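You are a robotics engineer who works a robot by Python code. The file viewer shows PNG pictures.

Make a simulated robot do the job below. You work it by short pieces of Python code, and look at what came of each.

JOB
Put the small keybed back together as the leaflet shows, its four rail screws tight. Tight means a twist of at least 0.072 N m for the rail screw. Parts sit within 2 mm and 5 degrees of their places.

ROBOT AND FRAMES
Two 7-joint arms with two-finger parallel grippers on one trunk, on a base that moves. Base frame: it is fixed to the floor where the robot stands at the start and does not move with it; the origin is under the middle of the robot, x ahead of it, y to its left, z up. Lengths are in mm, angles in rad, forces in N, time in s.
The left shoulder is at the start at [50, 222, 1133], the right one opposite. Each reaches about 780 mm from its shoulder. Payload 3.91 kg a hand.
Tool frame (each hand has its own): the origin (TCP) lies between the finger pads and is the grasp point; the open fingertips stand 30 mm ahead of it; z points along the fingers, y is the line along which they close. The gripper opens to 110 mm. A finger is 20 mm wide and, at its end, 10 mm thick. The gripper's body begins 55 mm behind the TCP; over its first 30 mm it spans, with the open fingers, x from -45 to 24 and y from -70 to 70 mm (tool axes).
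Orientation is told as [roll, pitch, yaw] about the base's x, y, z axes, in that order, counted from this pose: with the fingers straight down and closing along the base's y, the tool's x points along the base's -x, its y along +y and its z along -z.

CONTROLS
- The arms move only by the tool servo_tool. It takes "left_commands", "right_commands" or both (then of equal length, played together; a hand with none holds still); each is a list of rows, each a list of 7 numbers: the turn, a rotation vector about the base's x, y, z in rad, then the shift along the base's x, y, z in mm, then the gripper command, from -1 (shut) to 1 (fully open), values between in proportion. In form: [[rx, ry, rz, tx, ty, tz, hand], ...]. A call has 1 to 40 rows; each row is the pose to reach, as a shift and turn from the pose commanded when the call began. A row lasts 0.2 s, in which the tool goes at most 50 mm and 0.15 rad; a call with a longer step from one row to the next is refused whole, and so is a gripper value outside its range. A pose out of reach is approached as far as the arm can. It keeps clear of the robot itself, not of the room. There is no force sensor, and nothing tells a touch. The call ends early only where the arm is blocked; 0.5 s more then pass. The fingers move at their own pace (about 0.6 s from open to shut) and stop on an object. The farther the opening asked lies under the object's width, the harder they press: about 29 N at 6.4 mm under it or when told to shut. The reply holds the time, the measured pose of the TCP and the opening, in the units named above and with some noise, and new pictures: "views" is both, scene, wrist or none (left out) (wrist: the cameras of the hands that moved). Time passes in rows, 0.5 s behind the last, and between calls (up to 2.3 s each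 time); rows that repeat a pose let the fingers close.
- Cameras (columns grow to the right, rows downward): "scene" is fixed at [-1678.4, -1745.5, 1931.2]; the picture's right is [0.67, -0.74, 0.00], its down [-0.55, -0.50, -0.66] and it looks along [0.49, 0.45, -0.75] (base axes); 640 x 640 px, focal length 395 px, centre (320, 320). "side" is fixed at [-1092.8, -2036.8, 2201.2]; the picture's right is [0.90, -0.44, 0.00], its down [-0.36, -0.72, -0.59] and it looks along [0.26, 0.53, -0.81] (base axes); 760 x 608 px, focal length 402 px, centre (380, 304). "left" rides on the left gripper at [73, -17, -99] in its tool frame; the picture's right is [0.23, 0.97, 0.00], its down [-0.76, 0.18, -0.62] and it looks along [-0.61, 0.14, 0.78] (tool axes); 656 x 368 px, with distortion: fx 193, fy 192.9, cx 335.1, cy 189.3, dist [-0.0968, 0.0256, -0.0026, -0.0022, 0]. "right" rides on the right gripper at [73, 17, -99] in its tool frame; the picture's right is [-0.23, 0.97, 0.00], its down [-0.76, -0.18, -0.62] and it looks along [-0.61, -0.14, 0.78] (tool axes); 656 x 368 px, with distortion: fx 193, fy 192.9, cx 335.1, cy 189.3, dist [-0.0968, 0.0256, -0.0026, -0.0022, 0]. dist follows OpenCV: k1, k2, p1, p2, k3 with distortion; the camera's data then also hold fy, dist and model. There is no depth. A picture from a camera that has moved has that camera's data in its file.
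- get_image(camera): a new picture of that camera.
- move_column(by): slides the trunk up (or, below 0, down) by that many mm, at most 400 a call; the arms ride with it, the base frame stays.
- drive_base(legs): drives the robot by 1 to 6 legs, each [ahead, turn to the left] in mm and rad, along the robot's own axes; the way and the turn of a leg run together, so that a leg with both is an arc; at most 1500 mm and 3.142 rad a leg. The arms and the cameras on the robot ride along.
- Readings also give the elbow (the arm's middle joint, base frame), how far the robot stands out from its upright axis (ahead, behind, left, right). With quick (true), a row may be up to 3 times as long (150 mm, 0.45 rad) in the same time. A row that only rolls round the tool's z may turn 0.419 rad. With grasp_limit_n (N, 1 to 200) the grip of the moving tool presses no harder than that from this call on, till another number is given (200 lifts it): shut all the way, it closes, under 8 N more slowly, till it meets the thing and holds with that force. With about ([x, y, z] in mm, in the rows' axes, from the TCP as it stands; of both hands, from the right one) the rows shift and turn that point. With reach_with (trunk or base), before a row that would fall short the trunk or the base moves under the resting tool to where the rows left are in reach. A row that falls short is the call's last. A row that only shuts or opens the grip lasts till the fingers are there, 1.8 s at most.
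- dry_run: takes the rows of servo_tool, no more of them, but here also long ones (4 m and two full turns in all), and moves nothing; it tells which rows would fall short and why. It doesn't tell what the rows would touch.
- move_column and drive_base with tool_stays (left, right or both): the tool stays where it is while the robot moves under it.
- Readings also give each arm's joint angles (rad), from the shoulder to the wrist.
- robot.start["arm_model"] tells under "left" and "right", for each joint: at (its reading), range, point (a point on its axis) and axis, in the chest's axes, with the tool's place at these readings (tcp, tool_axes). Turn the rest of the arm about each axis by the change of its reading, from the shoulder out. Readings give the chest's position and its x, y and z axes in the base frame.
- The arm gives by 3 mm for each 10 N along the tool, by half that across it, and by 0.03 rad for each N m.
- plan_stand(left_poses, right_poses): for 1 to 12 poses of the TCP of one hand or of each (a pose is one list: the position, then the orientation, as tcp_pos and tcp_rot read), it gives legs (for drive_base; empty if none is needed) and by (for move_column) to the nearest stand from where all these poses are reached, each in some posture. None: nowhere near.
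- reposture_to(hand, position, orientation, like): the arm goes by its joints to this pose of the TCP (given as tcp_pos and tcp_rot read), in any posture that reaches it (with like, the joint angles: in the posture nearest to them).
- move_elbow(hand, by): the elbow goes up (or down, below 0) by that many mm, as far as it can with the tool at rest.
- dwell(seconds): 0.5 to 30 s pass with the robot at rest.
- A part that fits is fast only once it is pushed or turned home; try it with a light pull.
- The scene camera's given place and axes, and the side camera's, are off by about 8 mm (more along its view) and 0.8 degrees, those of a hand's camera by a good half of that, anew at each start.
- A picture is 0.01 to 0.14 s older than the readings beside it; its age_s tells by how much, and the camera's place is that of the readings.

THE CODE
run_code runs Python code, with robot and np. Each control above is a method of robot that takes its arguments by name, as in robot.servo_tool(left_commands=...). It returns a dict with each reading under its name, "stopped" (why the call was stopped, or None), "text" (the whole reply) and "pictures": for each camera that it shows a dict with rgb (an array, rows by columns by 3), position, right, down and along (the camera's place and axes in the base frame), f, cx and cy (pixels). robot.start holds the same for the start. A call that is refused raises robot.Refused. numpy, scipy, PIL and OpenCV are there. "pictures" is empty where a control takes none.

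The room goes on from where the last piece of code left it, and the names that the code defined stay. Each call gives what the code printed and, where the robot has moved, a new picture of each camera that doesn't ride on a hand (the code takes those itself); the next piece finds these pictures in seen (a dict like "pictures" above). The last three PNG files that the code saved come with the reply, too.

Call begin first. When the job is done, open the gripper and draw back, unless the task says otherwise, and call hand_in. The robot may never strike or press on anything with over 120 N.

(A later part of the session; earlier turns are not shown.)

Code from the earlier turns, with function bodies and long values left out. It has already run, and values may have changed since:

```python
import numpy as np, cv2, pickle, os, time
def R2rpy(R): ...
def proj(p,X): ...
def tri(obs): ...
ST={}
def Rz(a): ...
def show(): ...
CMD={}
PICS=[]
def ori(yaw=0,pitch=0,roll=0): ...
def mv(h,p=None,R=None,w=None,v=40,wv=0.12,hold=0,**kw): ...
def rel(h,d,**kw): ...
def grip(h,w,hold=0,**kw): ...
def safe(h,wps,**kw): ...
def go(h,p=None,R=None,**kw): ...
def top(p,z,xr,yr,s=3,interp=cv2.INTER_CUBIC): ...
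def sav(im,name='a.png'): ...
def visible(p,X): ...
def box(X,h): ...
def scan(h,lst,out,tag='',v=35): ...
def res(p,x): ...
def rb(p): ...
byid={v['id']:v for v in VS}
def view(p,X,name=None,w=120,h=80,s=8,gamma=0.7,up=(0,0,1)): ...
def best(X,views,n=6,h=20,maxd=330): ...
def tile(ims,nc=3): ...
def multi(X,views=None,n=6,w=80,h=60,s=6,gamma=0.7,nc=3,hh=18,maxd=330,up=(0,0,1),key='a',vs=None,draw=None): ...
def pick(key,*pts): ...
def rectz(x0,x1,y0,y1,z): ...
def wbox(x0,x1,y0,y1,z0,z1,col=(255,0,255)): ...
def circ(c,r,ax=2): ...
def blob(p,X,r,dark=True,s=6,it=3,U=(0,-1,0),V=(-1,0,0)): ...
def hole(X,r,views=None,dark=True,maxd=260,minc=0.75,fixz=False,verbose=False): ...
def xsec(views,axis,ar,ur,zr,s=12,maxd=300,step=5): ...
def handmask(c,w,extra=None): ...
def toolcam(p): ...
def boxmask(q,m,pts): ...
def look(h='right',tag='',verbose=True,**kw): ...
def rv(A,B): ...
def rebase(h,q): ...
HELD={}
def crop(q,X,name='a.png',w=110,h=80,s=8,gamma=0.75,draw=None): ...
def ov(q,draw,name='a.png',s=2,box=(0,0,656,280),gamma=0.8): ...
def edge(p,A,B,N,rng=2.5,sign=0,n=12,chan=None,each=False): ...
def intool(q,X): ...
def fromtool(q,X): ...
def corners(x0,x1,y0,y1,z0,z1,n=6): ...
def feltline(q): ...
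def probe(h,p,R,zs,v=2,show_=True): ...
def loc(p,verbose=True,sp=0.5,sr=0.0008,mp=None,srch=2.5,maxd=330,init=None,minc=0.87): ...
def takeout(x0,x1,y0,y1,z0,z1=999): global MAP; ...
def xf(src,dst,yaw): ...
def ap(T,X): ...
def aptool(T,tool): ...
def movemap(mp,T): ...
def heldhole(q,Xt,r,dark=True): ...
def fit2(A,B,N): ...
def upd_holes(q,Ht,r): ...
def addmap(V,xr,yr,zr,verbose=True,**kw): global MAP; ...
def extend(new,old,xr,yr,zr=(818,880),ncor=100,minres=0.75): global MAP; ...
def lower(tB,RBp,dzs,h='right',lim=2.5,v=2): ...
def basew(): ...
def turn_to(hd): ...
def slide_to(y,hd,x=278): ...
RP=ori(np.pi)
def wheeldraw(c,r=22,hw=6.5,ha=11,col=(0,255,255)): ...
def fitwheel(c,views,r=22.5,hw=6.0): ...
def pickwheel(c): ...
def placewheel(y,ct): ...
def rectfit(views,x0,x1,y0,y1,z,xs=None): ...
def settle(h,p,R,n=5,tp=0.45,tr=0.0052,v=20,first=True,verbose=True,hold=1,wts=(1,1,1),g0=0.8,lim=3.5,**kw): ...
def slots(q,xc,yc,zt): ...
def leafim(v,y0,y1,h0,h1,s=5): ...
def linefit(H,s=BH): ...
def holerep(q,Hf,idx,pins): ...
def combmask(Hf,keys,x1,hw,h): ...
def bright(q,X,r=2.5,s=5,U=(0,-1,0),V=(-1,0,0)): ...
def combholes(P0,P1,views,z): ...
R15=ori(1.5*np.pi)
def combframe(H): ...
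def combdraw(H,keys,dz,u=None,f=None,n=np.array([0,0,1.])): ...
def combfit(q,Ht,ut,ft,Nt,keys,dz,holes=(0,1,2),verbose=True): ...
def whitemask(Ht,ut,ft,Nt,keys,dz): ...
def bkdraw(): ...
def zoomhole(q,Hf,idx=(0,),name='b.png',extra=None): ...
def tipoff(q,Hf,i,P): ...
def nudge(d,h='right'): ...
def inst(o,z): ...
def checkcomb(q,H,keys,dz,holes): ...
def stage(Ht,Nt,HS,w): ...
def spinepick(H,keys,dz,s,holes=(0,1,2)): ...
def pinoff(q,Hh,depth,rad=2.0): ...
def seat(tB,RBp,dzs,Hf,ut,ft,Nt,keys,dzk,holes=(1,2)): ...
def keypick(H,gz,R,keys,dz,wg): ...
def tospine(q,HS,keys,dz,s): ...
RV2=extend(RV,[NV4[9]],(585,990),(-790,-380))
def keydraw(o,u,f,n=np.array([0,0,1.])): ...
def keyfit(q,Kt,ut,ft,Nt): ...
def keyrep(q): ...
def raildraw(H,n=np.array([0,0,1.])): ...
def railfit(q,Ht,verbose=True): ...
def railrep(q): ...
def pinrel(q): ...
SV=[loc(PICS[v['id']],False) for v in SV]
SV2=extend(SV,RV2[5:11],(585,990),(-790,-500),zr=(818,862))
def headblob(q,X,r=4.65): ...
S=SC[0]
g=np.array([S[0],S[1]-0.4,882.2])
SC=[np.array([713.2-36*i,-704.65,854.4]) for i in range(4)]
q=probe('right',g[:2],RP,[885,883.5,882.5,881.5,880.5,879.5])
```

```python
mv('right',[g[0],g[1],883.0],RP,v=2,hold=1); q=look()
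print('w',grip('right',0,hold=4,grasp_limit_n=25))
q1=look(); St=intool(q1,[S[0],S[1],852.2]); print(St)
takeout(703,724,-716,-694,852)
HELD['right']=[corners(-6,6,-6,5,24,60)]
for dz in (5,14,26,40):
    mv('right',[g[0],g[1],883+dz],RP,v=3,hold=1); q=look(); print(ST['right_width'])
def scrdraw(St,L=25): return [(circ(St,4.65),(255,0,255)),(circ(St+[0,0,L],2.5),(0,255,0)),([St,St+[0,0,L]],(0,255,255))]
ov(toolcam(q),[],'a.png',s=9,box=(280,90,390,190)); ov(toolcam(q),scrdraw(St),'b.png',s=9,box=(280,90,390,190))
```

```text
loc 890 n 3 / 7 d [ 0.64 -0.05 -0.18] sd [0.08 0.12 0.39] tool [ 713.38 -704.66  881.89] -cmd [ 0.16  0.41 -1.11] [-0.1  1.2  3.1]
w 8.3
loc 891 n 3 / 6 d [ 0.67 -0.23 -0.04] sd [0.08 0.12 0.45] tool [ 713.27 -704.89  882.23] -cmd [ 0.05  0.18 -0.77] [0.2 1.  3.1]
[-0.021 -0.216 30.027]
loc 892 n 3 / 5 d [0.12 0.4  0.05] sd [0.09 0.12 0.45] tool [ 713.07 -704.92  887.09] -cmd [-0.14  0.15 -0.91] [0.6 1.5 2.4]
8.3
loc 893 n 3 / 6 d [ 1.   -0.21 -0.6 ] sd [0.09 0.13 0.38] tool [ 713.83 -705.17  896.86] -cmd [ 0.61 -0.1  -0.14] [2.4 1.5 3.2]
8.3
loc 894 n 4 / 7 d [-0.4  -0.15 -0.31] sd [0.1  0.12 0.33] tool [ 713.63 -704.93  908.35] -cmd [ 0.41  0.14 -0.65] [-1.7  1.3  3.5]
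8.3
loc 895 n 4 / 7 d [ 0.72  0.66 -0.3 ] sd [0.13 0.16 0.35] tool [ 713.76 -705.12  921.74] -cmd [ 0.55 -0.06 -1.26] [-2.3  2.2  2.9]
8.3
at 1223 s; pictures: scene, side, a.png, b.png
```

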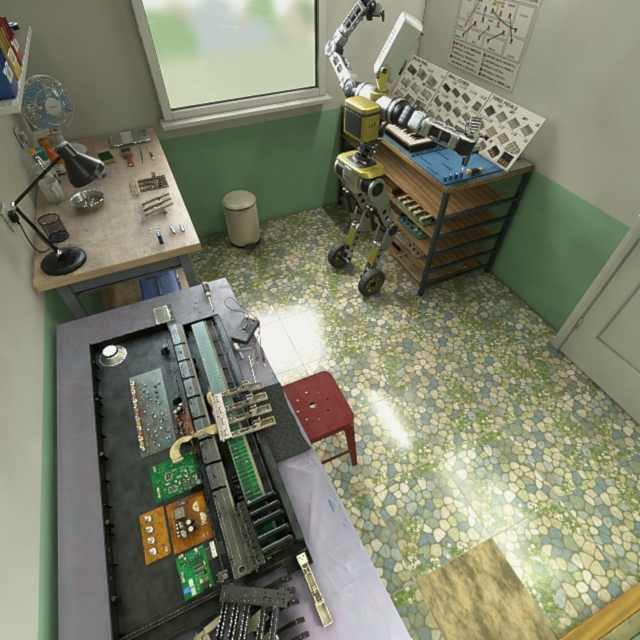

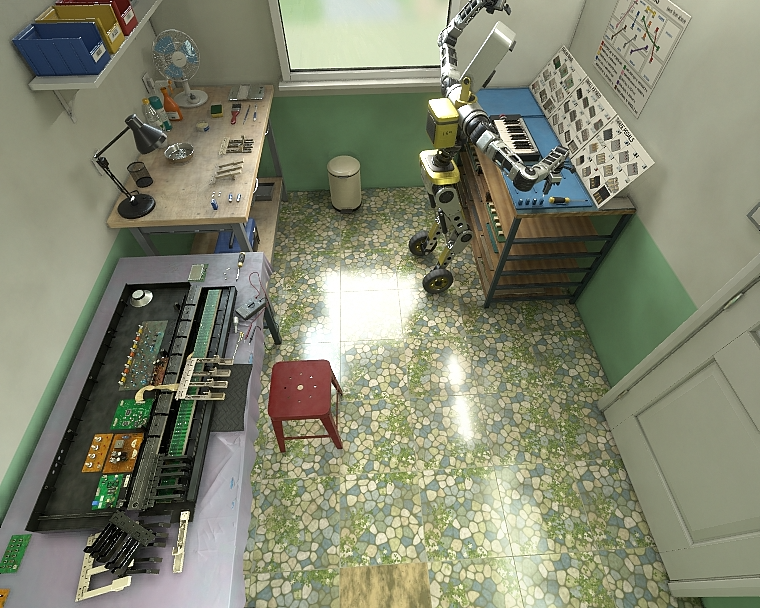

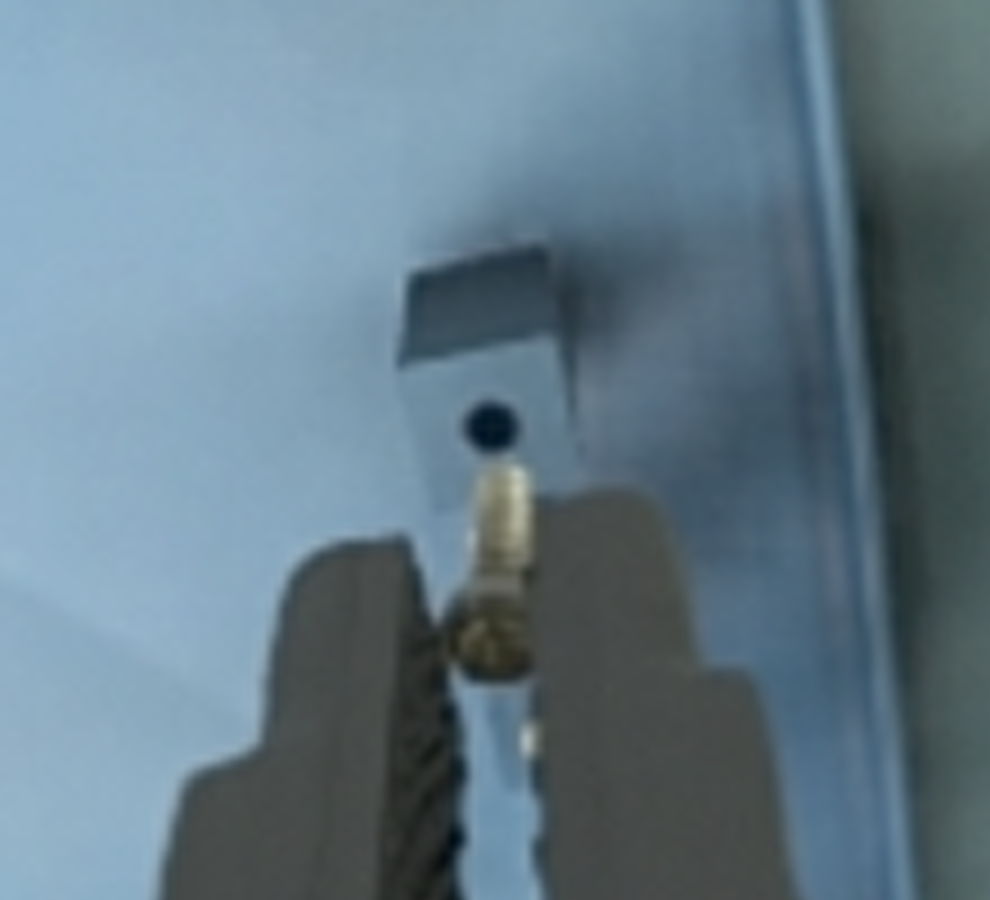

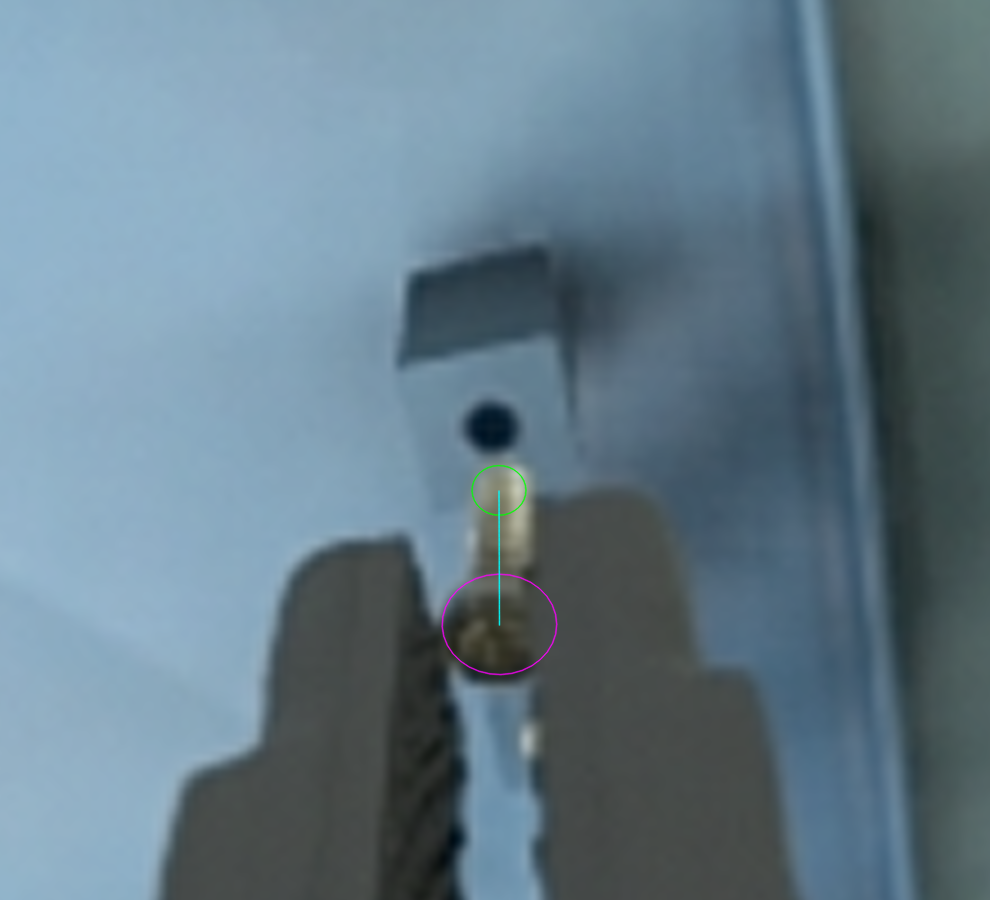

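```python
SHL=np.array([[794.75,-3.4,872.1],[794.38,-99.44,872.15],[794.09,-183.38,872.2],[793.72,-279.2,872.3]])
go('right',[735,-690,985],RP,v=25)
turn_to(0.9); print(basew())
Hh=SHL[2]; tipt=np.array([0,0.0,55.5]); t0=Hh-RP@tipt; print(t0)
safe('right',[([780,-300,985],RP),([t0[0],t0[1],t0[2]+25],RP)],v=30,hold=1); q=look(); rebase('right',q)
q=settle('right',t0+[0,0,16],RP,n=3); print(blob(q,Hh,2.83)[1:],ST['right_width']); qa=q
q=settle('right',t0+[0,0,3.5],RP,n=5,v=4,tp=0.3); show()
ov(qa,[(circ(Hh,2.83),(255,0,255))],'b.png',s=9,box=(280,90,390,190))
ov(q,[(circ(Hh,2.83),(255,0,255)),(circ(fromtool(q,tipt),2.5),(0,255,0))],'a.png',s=9,box=(280,90,390,190))
```

```text
(np.float64(272.1422841863071), np.float64(-422.6274212091063), np.float64(0.8974573142748066))
[ 794.09 -183.38  927.7 ]
loc 896 n 20 / 39 d [ 0.25 -0.83 -0.11] sd [0.1  0.13 0.12] tool [ 792.64 -182.12  952.86] -cmd [-1.45  1.26  0.16] [ 0.7 -0.6  2.9]
 settle 898 it 1 n 18 err [ 0.39 -0.41 -0.38] [0.9 0.1 2.3]
(np.float64(2.7293643086316473), 0.04016204555263325, array([ 794.164, -183.293,  872.2  ])) 8.3
 settle 902 it 3 n 11 err [-0.13 -0.25  0.03] [0.7 0.5 2.6]
left W pos [ 113.   143.4 1426. ] rpy [ 0.005  0.997 -1.541] w 109.8 q [2.796, 1.183, -1.698, 1.667, -1.965, 1.984, 0.75] elb [ -51.  -42. 1295.]
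right W pos [ 794.6 -184.2  930.9] rpy [-0.001  0.    -3.139] w 8.3 q [1.173, 0.737, -1.121, 1.438, -1.885, 1.696, 1.51] elb [ 759. -470. 1090.]
t 1233.9 base [85.4, -496.9, 0.498] chestW [ 272.3 -422.7 1172.4] out [571.0, 293.0, 552.0, 481.0] trunk [-415.0, 67.0]
at 1234 s; pictures: scene, side, b.png, a.png
```

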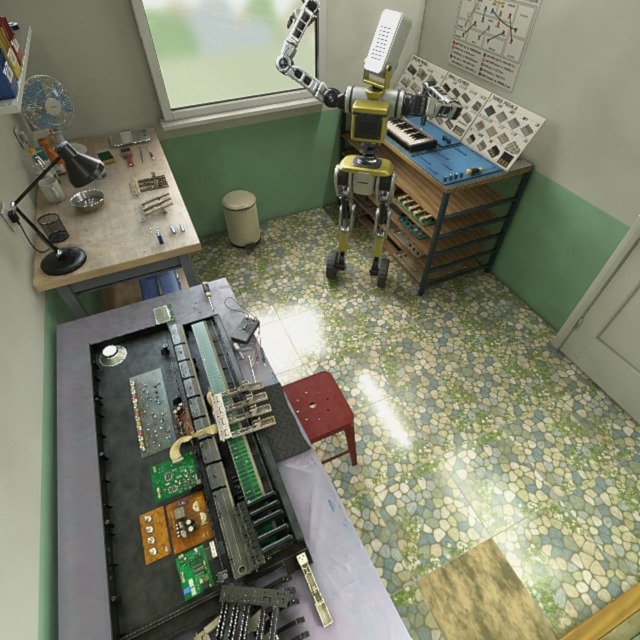

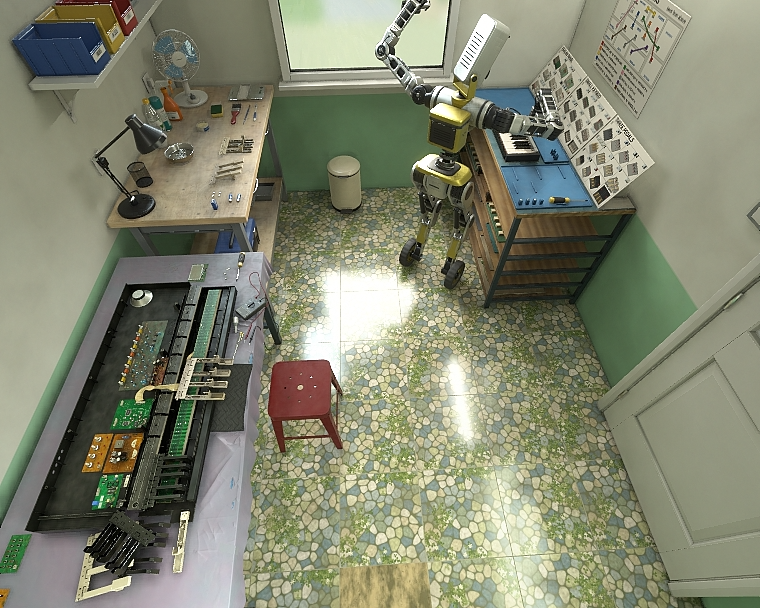

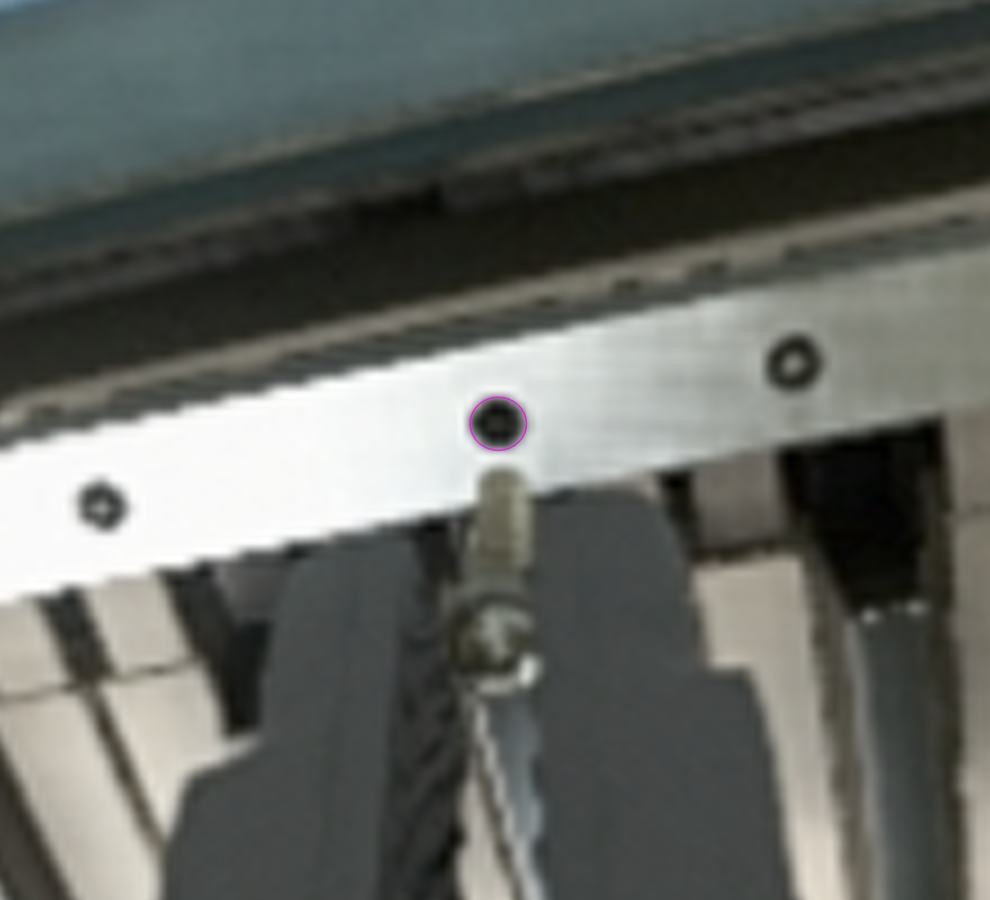

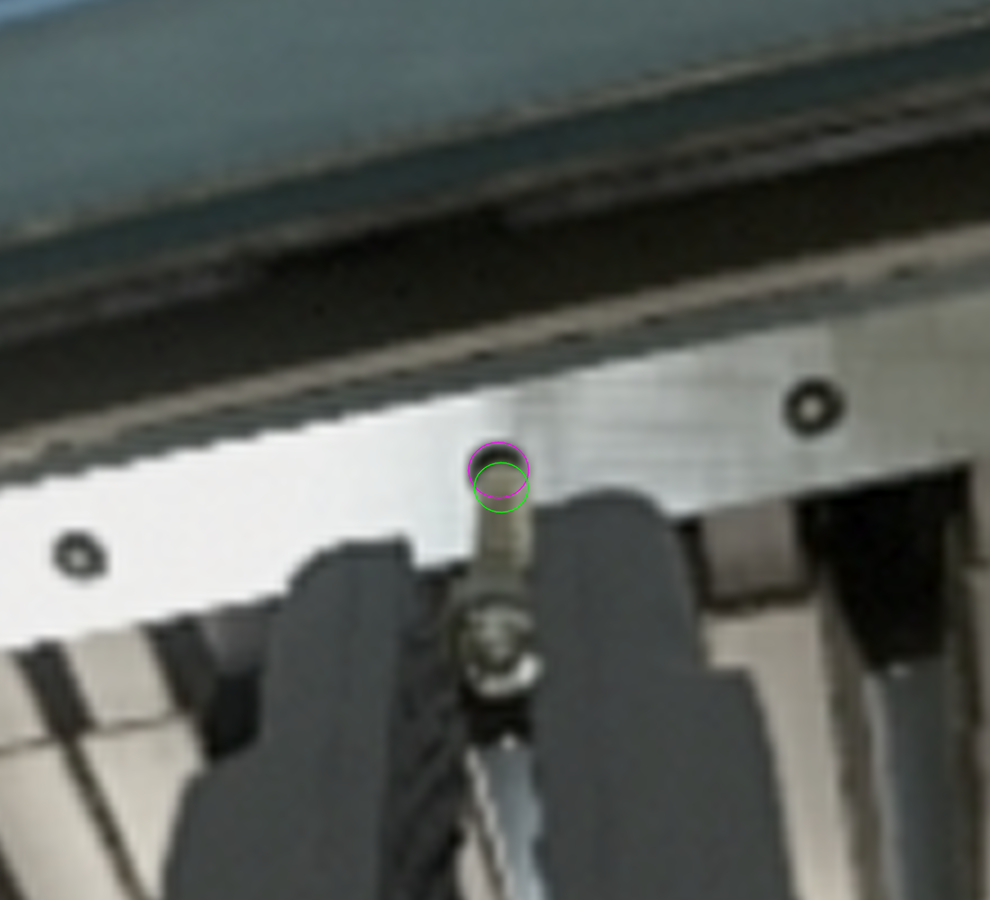

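```python
tipt=np.array([0,0.3,55.0]); Hh=np.array([794.15,-183.3,872.2]); t0=Hh-RP@tipt
def tiprep(q): e=fromtool(q,tipt)-Hh; print('    tip-hole',e.round(2),'n',q['nloc'],'w',ST['right_width']); return e
q=settle('right',t0+[0,0,2.5],RP,n=6,v=3,tp=0.3,g0=0.7); tiprep(q)
ims=[]
def shot(q): 
    im=cv2.resize(q['rgb'][120:175,315:360],None,fx=8,fy=8,interpolation=cv2.INTER_CUBIC); ims.append((255*(im/255.)**0.8).astype(np.uint8))
shot(q)
for dz in (0.5,-1,-3):
    mv('right',t0+[0,0,dz],RP,v=1.5,hold=1); q=look(verbose=False); e=tiprep(q); shot(q)
    if e[2]-dz>1.5: break
sav(np.hstack(ims),'a.png')
```

```text
settle 904 it 1 n 12 err [ 0.17  0.22 -0.26] [ 1.4 -0.3  2.7]
    tip-hole [0.18 0.29 2.24] n 12 w 8.3
    tip-hole [0.18 0.24 0.32] n 13 w 8.3
    tip-hole [ 0.23  0.18 -1.22] n 13 w 8.3
    tip-hole [-0.4  -0.63 -3.13] n 12 w 8.3
at 1237 s; pictures: scene, side, a.png
```

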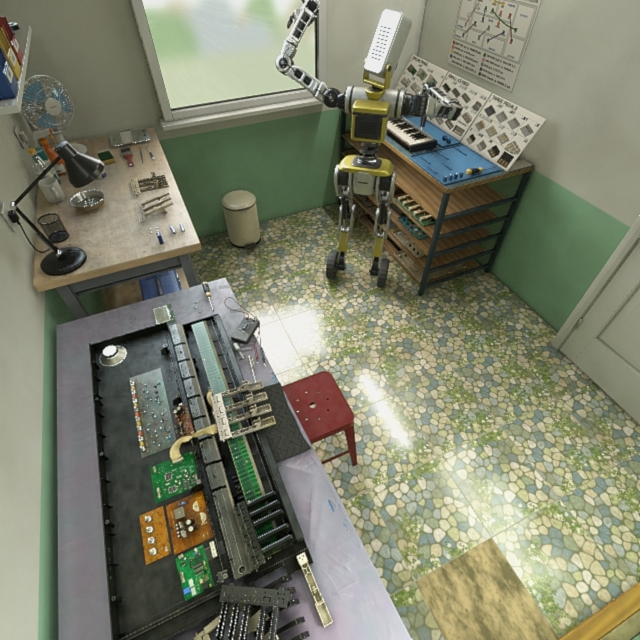

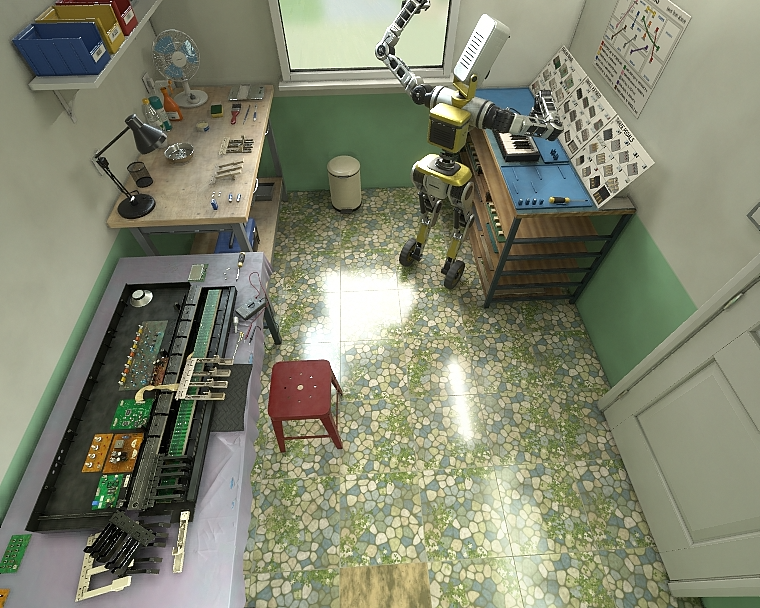

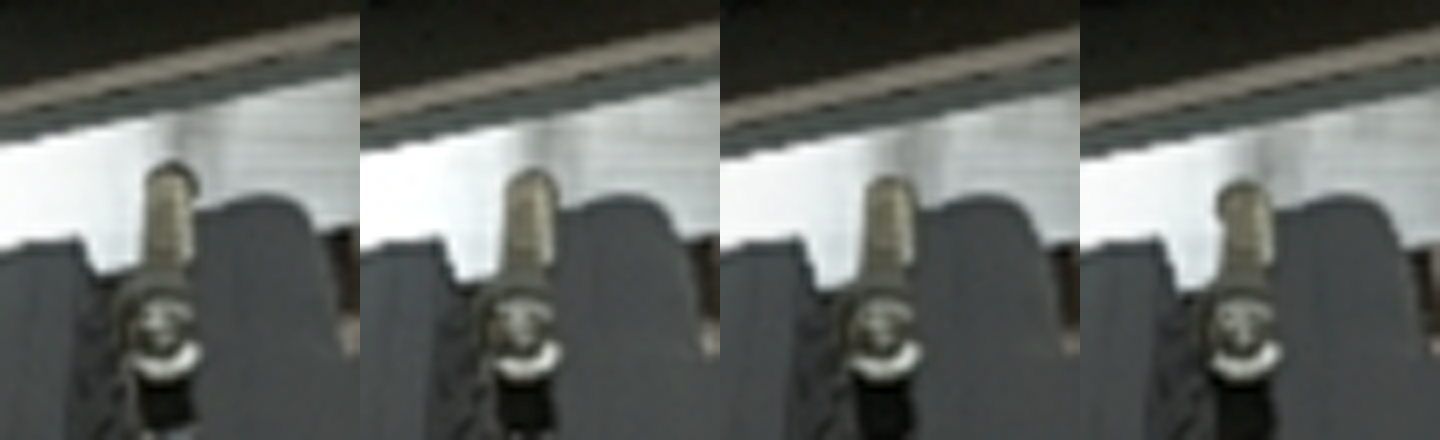

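```python
ims=[]
for dz in (-5,-7,-9,-11,-13,-15,-17,-19,-20.5,-22):
    mv('right',t0+[0,-0.3,dz],RP,v=1.5,hold=1); q=look(verbose=False); e=tiprep(q); shot(q)
    if e[2]-dz>1.3: break
sav(tile(ims,5),'a.png')
```

```text
tip-hole [-0.33 -0.7  -4.23] n 14 w 8.3
    tip-hole [-0.37 -0.68 -6.3 ] n 11 w 8.3
    tip-hole [-0.21 -0.12 -7.97] n 15 w 8.3
    tip-hole [ 0.05 -0.21 -9.8 ] n 9 w 8.3
    tip-hole [  0.04  -0.15 -12.1 ] n 13 w 8.3
    tip-hole [  0.09  -0.02 -14.72] n 12 w 8.3
    tip-hole [  0.05  -0.05 -16.24] n 12 w 8.3
    tip-hole [  0.32  -1.04 -19.12] n 10 w 8.3
    tip-hole [  0.07  -1.4  -19.21] n 10 w 8.3
    tip-hole [ -0.21  -1.46 -19.34] n 9 w 8.3
at 1245 s; pictures: scene, side, a.png
```

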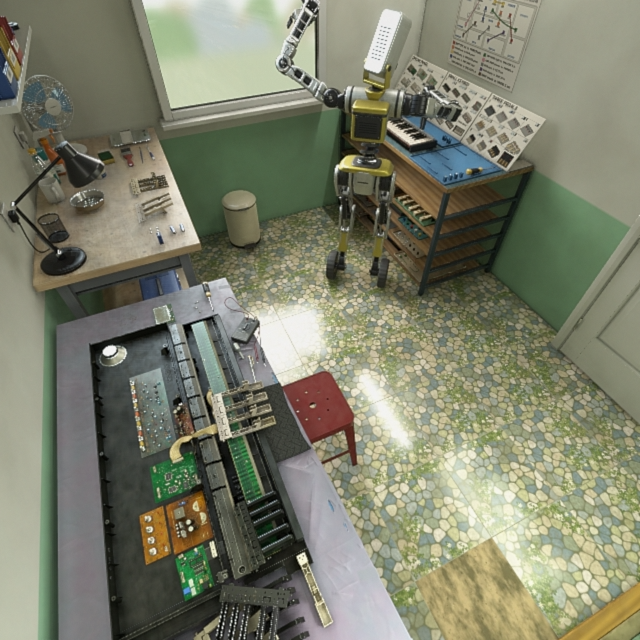

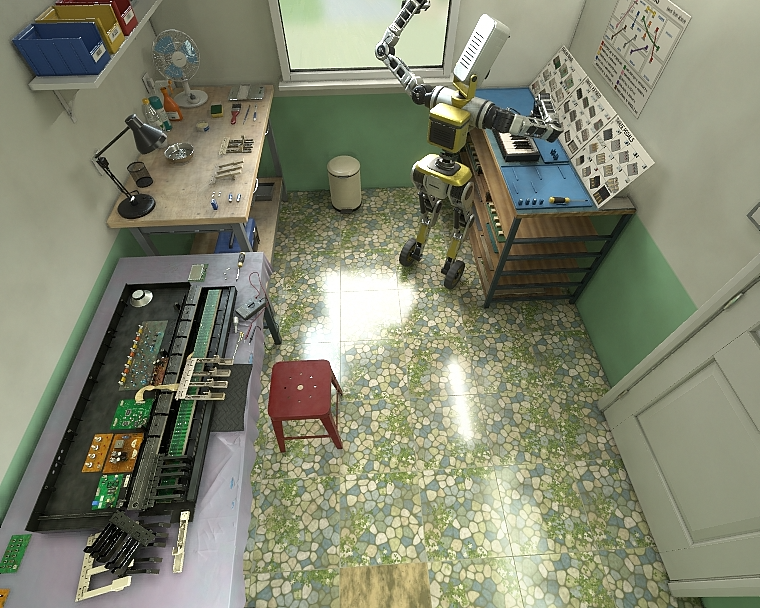

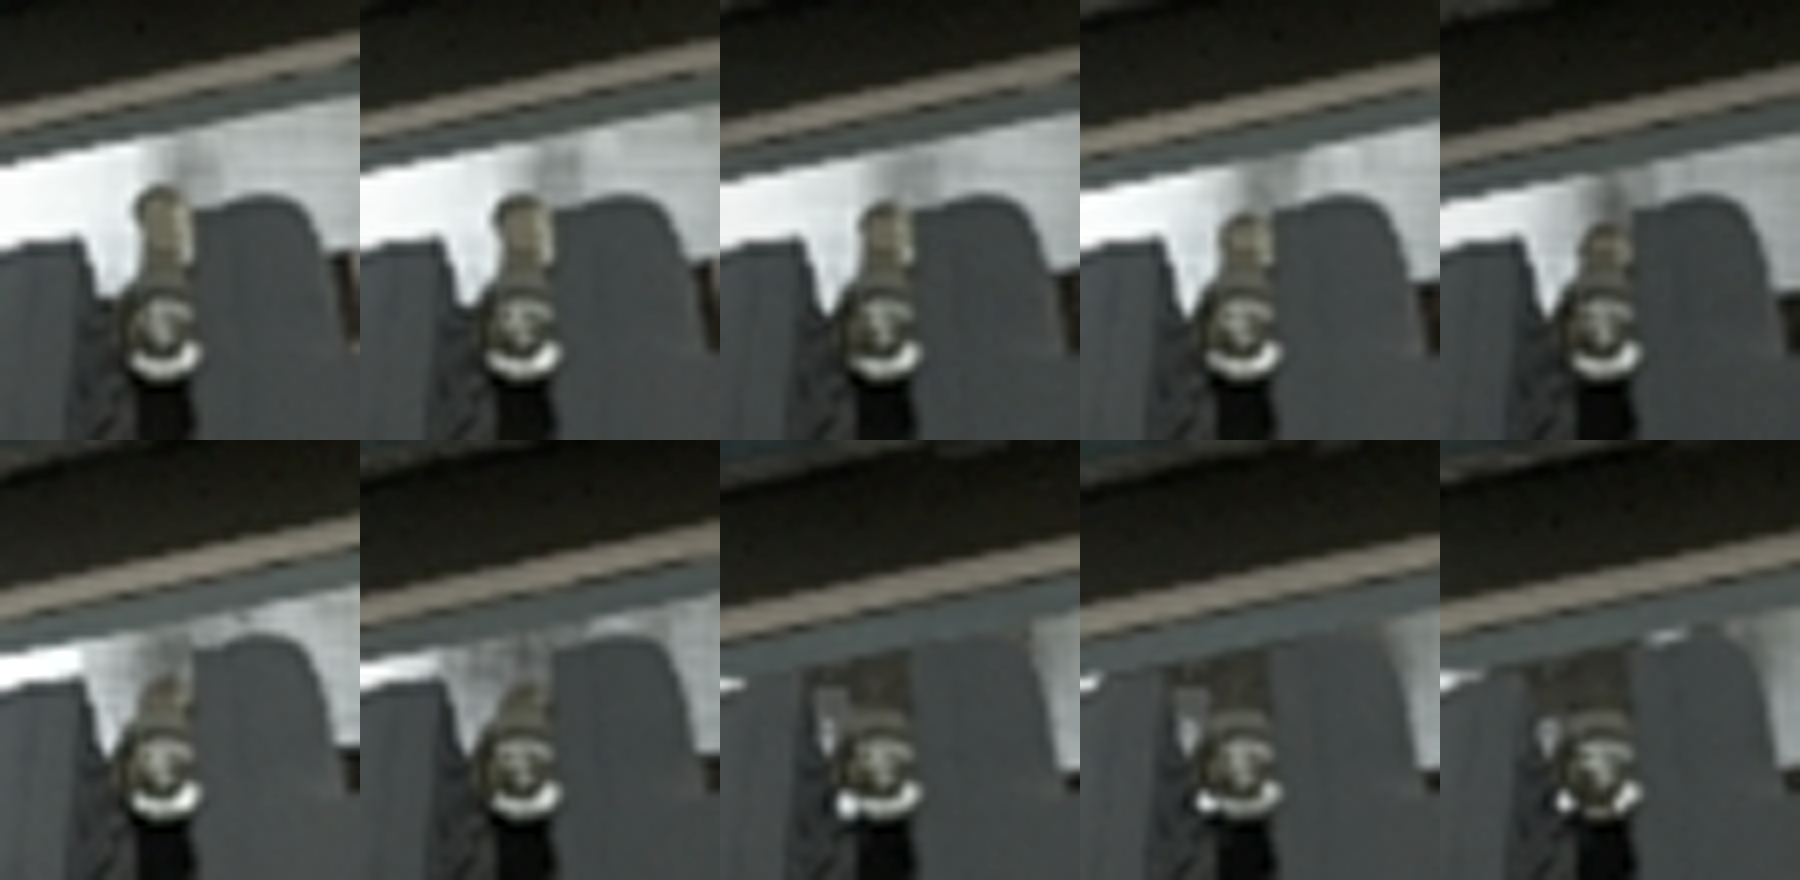

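```python
YW=np.pi
def spin(yaw,p=None,wv=0.25,hold=1,h='right'):
    """turn about the vertical to the unwrapped yaw, in calls of under half a turn"""
    global YW
    n=int(np.ceil(abs(yaw-YW)/2.6)) or 1; p0=CMD[h][0].copy(); p=p0 if p is None else np.asarray(p,float); y0=YW
    for i in range(1,n+1):
        d=(yaw-y0)/n; mv(h,p0+(p-p0)*i/n,Rz(d)@CMD[h][1],wv=wv,hold=hold if i==n else 0); YW=y0+d*i
AX=np.array([794.25,-183.2])
def headrep(q):
    Hd=fromtool(q,[0,-0.3,30]); yw=R2rpy(q['tool'][1])[2]; print('    head-axis',(Hd[:2]-AX).round(2),'under-head z %.2f'%Hd[2],'cmd z %.2f'%(CMD['right'][0][2]-30),'n',q['nloc'],'w',ST['right_width'],'q7',ST['right_joint angles'][6],'yaw err',round(1000*rv(q['tool'][1],CMD['right'][1])[2],1)); return Hd
mv('right',[t0[0],t0[1]+0.3,t0[2]-20.3],RP,v=1,hold=1); q=look(verbose=False); headrep(q)
ims=[]; shot(q)
for k in range(2):
    spin(YW-0.6,wv=0.15); q=look(verbose=False); headrep(q); shot(q)
sav(np.hstack(ims),'a.png'); ov(q,[],'b.png',s=2)
```

```text
head-axis [-0.29 -0.95] under-head z 878.00 cmd z 876.90 n 11 w 8.3 q7 1.501 yaw err 1.3
    head-axis [-0.36  0.3 ] under-head z 874.75 cmd z 876.90 n 3 w 8.2 q7 2.087 yaw err 3.2
    head-axis [-0.36  0.46] under-head z 874.62 cmd z 876.90 n 4 w 8.2 q7 2.679 yaw err -2.0
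at 1248 s; pictures: scene, side, a.png, b.png
```

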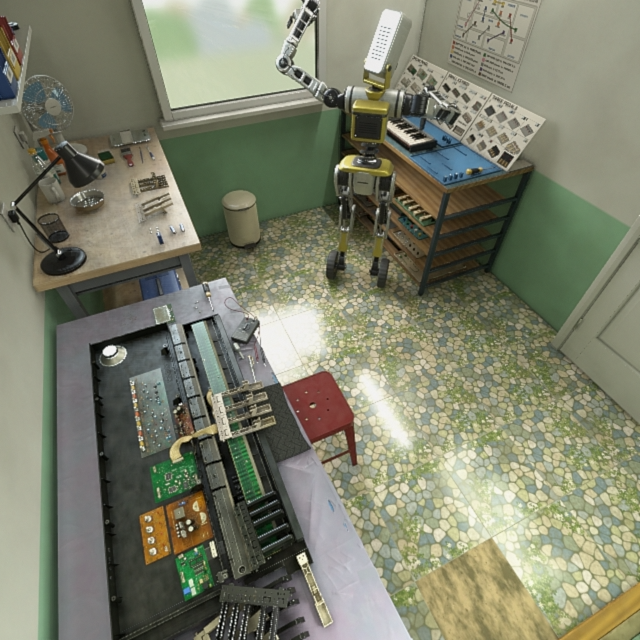

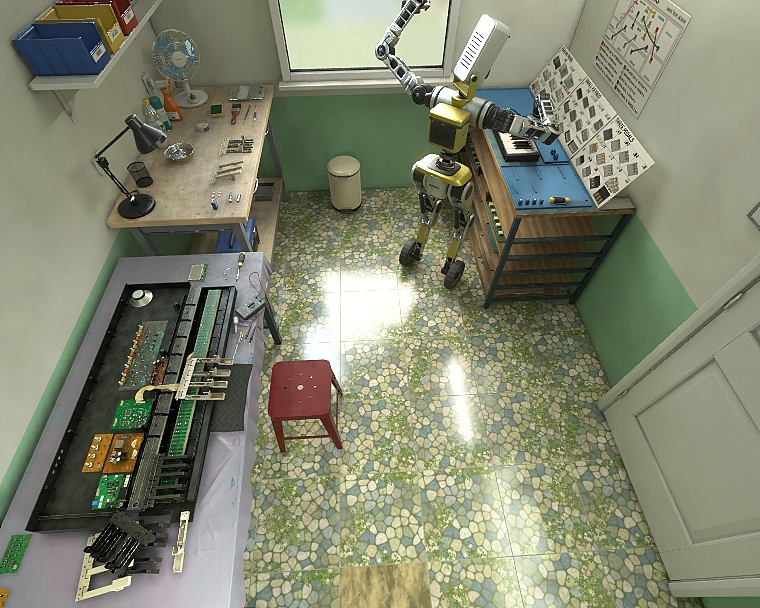

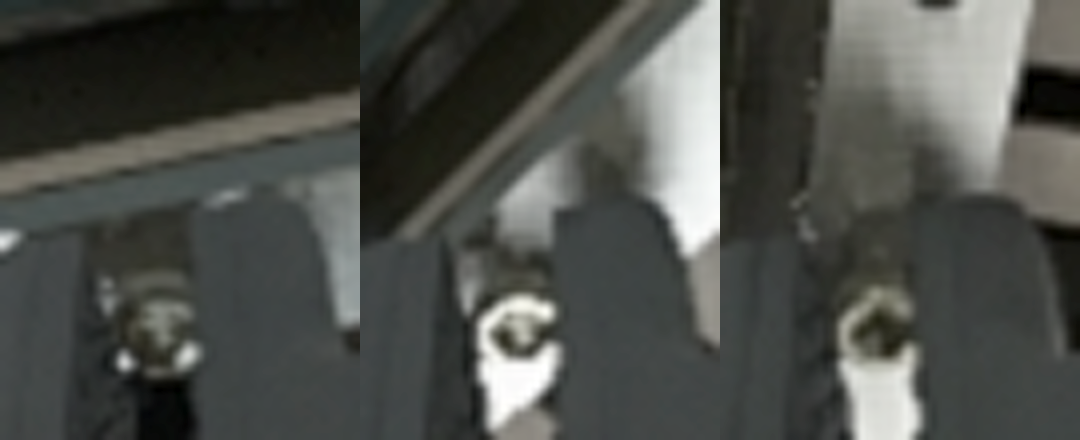

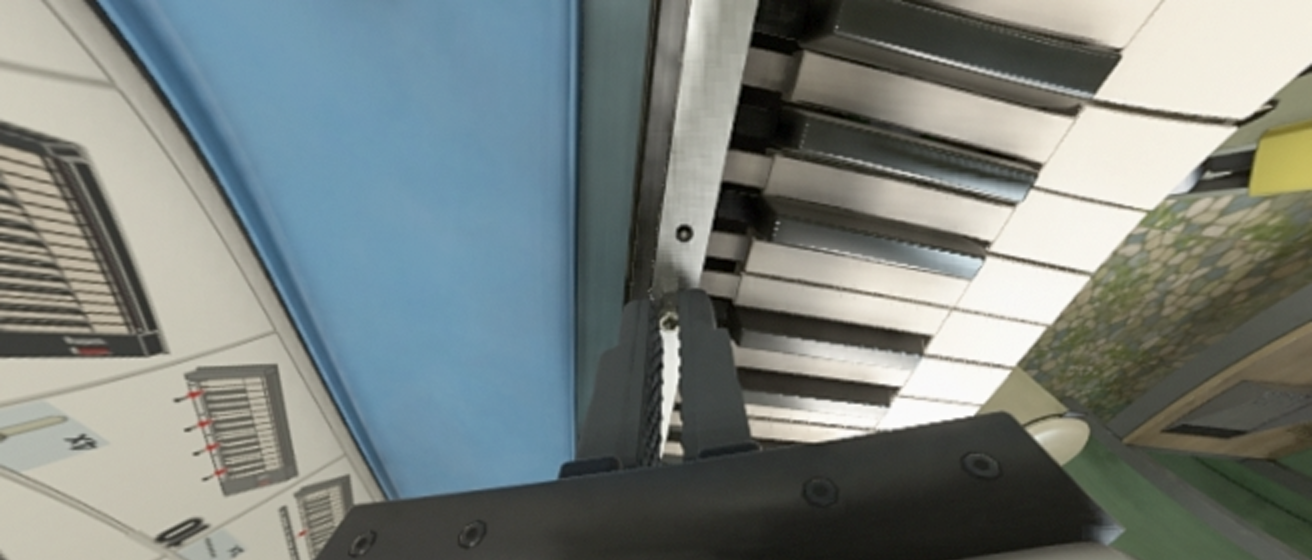

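```python
for i in range(len(PICS)-8,len(PICS)):
    p=PICS[i]; print(i,'raw',p['tcp'][0].round(1),'cmd',p['cmd'][0].round(1),'loc',byid[i]['tool'][0].round(1),byid[i]['nloc'])
print(ST['text'][:900])
```

```text
913 raw [ 794.9 -182.6  912.8] cmd [ 794.2 -183.3  912.2] loc [ 794.4 -183.   912.5] 12
914 raw [ 794.1 -182.7  911.2] cmd [ 794.2 -183.3  910.2] loc [ 794.3 -183.   911. ] 12
915 raw [ 794.6 -184.7  908.7] cmd [ 794.2 -183.3  908.2] loc [ 794.6 -184.   908.1] 10
916 raw [ 795.5 -183.4  907.4] cmd [ 794.2 -183.3  906.7] loc [ 794.2 -184.5  908. ] 10
917 raw [ 795.2 -183.7  907.3] cmd [ 794.2 -183.3  905.2] loc [ 793.9 -184.6  907.9] 9
918 raw [ 795.3 -183.3  907.3] cmd [ 794.2 -182.7  906.9] loc [ 794.  -184.4  908. ] 11
919 raw [ 794.1 -183.7  904.8] cmd [ 794.2 -182.7  906.9] loc [ 793.9 -183.1  904.8] 3
920 raw [ 794.1 -183.7  904.8] cmd [ 794.2 -182.7  906.9] loc [ 793.8 -182.8  904.6] 4
time_s: 1247.9
left_tcp_pos: [160.7, 87.5, 1426.0]
left_tcp_rot: [0.005, 0.999, -1.946]
left_width: 109.8
left_joint angles: [2.796, 1.183, -1.698, 1.665, -1.965, 1.984, 0.75]
left_elbow: [-61.5, -19.4, 1296.4]
right_tcp_pos: [657.9, -481.2, 904.8]
right_tcp_rot: [0.007, 0.002, 1.534]
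right_width: 8.2
right_joint angles: [1.065, 0.702, -1.025, 1.412, -1.976, 1.7, 2.679]
right_elbow: [503.2, -720.6, 1068.1]
right joints allow a turn about the tool's z of: [0.349, -5.76]
trunk travel left (down, up): [-415.0, 67.0]
robot x, y, heading: [85.4, -496.9, 0.498]
stands out: [574.0, 293.0, 552.0, 474.0]
chest position: [84.4, -495.6, 1172.4]
chest axes: [[0.8806, 0.4738, -0.0004], [-0.4738, 0.8806, 0.0001], [0.0004, 0.0001, 1.0]]
at 1248 s; pictures: none, as the robot has not moved
```

```python
grip('right',16,hold=2); HELD['right']=None; q=look(); headrep(q); ims=[]; shot(q)
rel('right',[0,0,12],v=5,hold=1); q=look(); shot(q); sav(np.hstack(ims),'b.png')
spin(np.pi,[794.2,-183.2,925],wv=0.3)
HV=[]
grip('right',60)
scan('right',[([820,-183,925],RP),([770,-183,915],RP),([730,-166,915],RP),([770,-235,915],RP),([770,-130,915],RP)],HV,'head')
HV=[loc(PICS[v['id']],False) for v in HV]; print([v['nloc'] for v in HV])
multi([794.2,-183.2,875],vs=HV,w=36,h=30,s=12,gamma=0.8,key='a',draw=[(circ([794.2,-183.2,872.2],4.65),(255,0,255))])
```

```text
loc 921 n 7 / 17 d [ 0.06  0.39 -0.28] sd [0.14 0.12 0.23] tool [ 794.   -182.54  906.46] -cmd [-0.15  0.16 -0.44] [-0.5  4.9  3.4]
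    head-axis [-0.12  0.75] under-head z 876.46 cmd z 876.90 n 7 w 16.2 q7 2.674 yaw err 3.4
loc 922 n 10 / 24 d [-0.38  0.08  0.11] sd [0.14 0.12 0.23] tool [ 793.28 -182.32  919.19] -cmd [-0.87  0.38  0.29] [-0.5  5.1  2.7]
[9, 18, 22, 15, 11]
at 1257 s; pictures: scene, side, b.png, a.png
```

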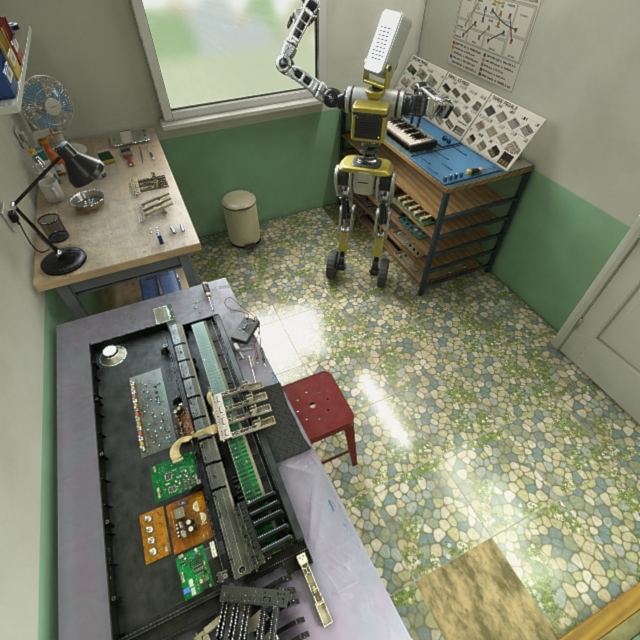

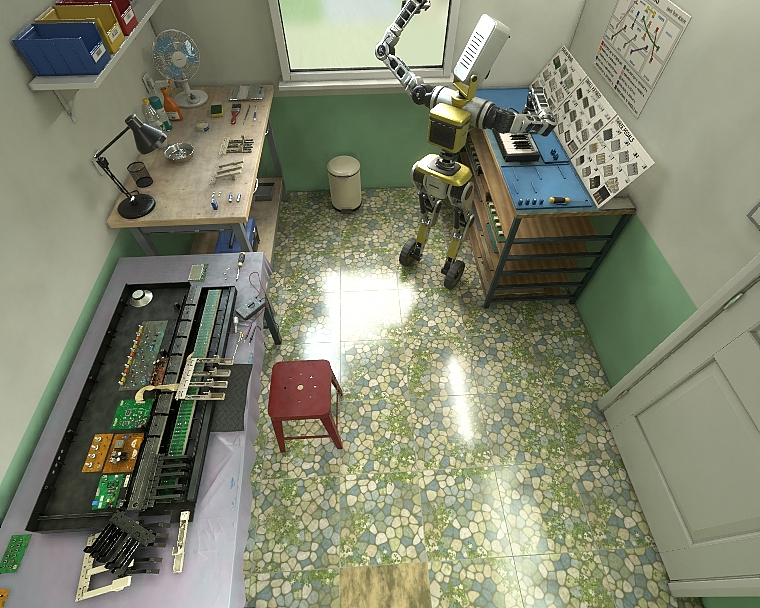

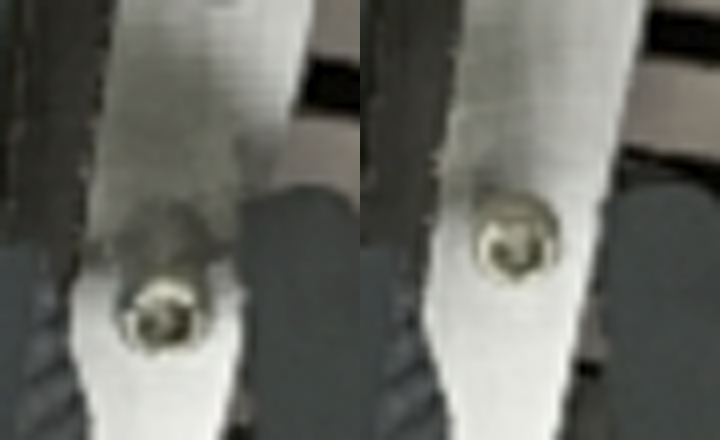

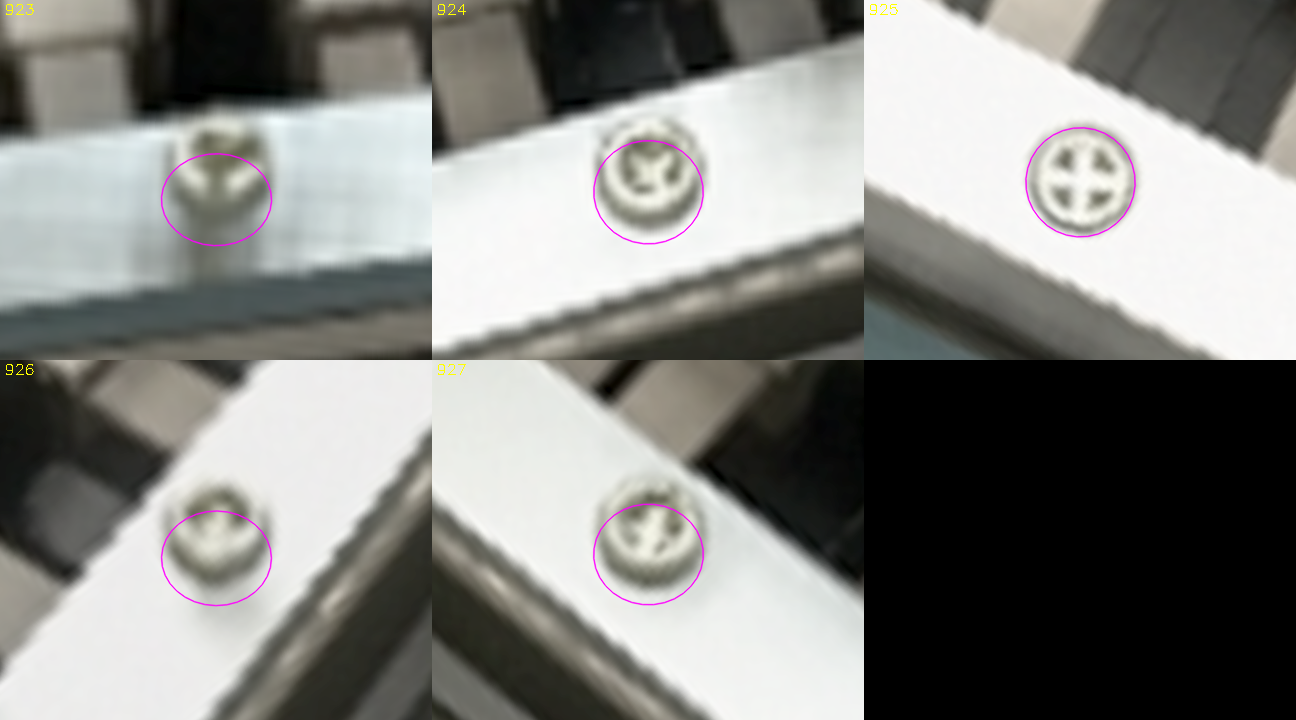

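```python
def headpos(yaw,z): return np.r_[AX,z+30]-Rz(yaw)@np.array([0,-0.3,0])
def tohover(yaw,z):
    spin(yaw,headpos(yaw,z),wv=0.35); 
YHI=1.5*np.pi+2.65; YLO=1.5*np.pi-2.8
go('right',[AX[0],AX[1],920],RP,w=16,hold=2); YW=np.pi
tohover(YHI,884); q=look(); rebase('right',q)
q=settle('right',headpos(YHI,879.5),ori(YHI),n=3,v=4); headrep(q)
q=settle('right',headpos(YHI,874.6),ori(YHI),n=3,v=3); headrep(q)
ims=[]; shot(q)
print(grip('right',0,hold=4,grasp_limit_n=12)); q=look(verbose=False); headrep(q); shot(q)
z=874.6
for k in range(4):
    yw=YW+(YLO-YHI)/4; z-=0.2; spin(yw,headpos(yw,z),wv=0.2); q=look(verbose=False); headrep(q); shot(q)
grip('right',16,hold=2); q=look(verbose=False); headrep(q); shot(q)
sav(tile(ims,4),'a.png')
```

```text
loc 928 n 6 / 27 d [-0.2   0.41  0.06] sd [0.14 0.17 0.23] tool [ 794.51 -182.83  913.76] -cmd [ 0.52  0.23 -0.24] [ 3.9  3.8 10.1]
 settle 931 it 2 n 5 err [ 0.03  0.18 -0.58] [ 2.  -2.7 -3.8]
    head-axis [0.11 0.24] under-head z 878.92 cmd z 879.50 n 5 w 15.6 q7 -2.677 yaw err -3.8
 settle 932 it 0 n 4 err [ 0.38 -0.02 -0.25] [ 1.5 -0.9 -3. ]
    head-axis [0.41 0.02] under-head z 874.35 cmd z 874.60 n 4 w 15.6 q7 -2.679 yaw err -3.0
8.1
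    head-axis [0.18 1.  ] under-head z 874.17 cmd z 874.60 n 5 w 8.1 q7 -2.681 yaw err -3.9
    head-axis [0.64 0.02] under-head z 873.91 cmd z 874.40 n 7 w 8.1 q7 -1.326 yaw err -9.3
    head-axis [-0.18 -0.69] under-head z 873.84 cmd z 874.20 n 10 w 8.1 q7 0.028 yaw err -8.1
    head-axis [-0.97 -0.  ] under-head z 873.63 cmd z 874.00 n 10 w 8.1 q7 1.375 yaw err -8.7
    head-axis [-0.47  0.89] under-head z 873.12 cmd z 873.80 n 4 w 8.1 q7 2.721 yaw err -9.7
    head-axis [-0.41 -0.09] under-head z 873.91 cmd z 873.80 n 8 w 16.1 q7 2.719 yaw err -9.4
at 1274 s; pictures: scene, side, a.png
```

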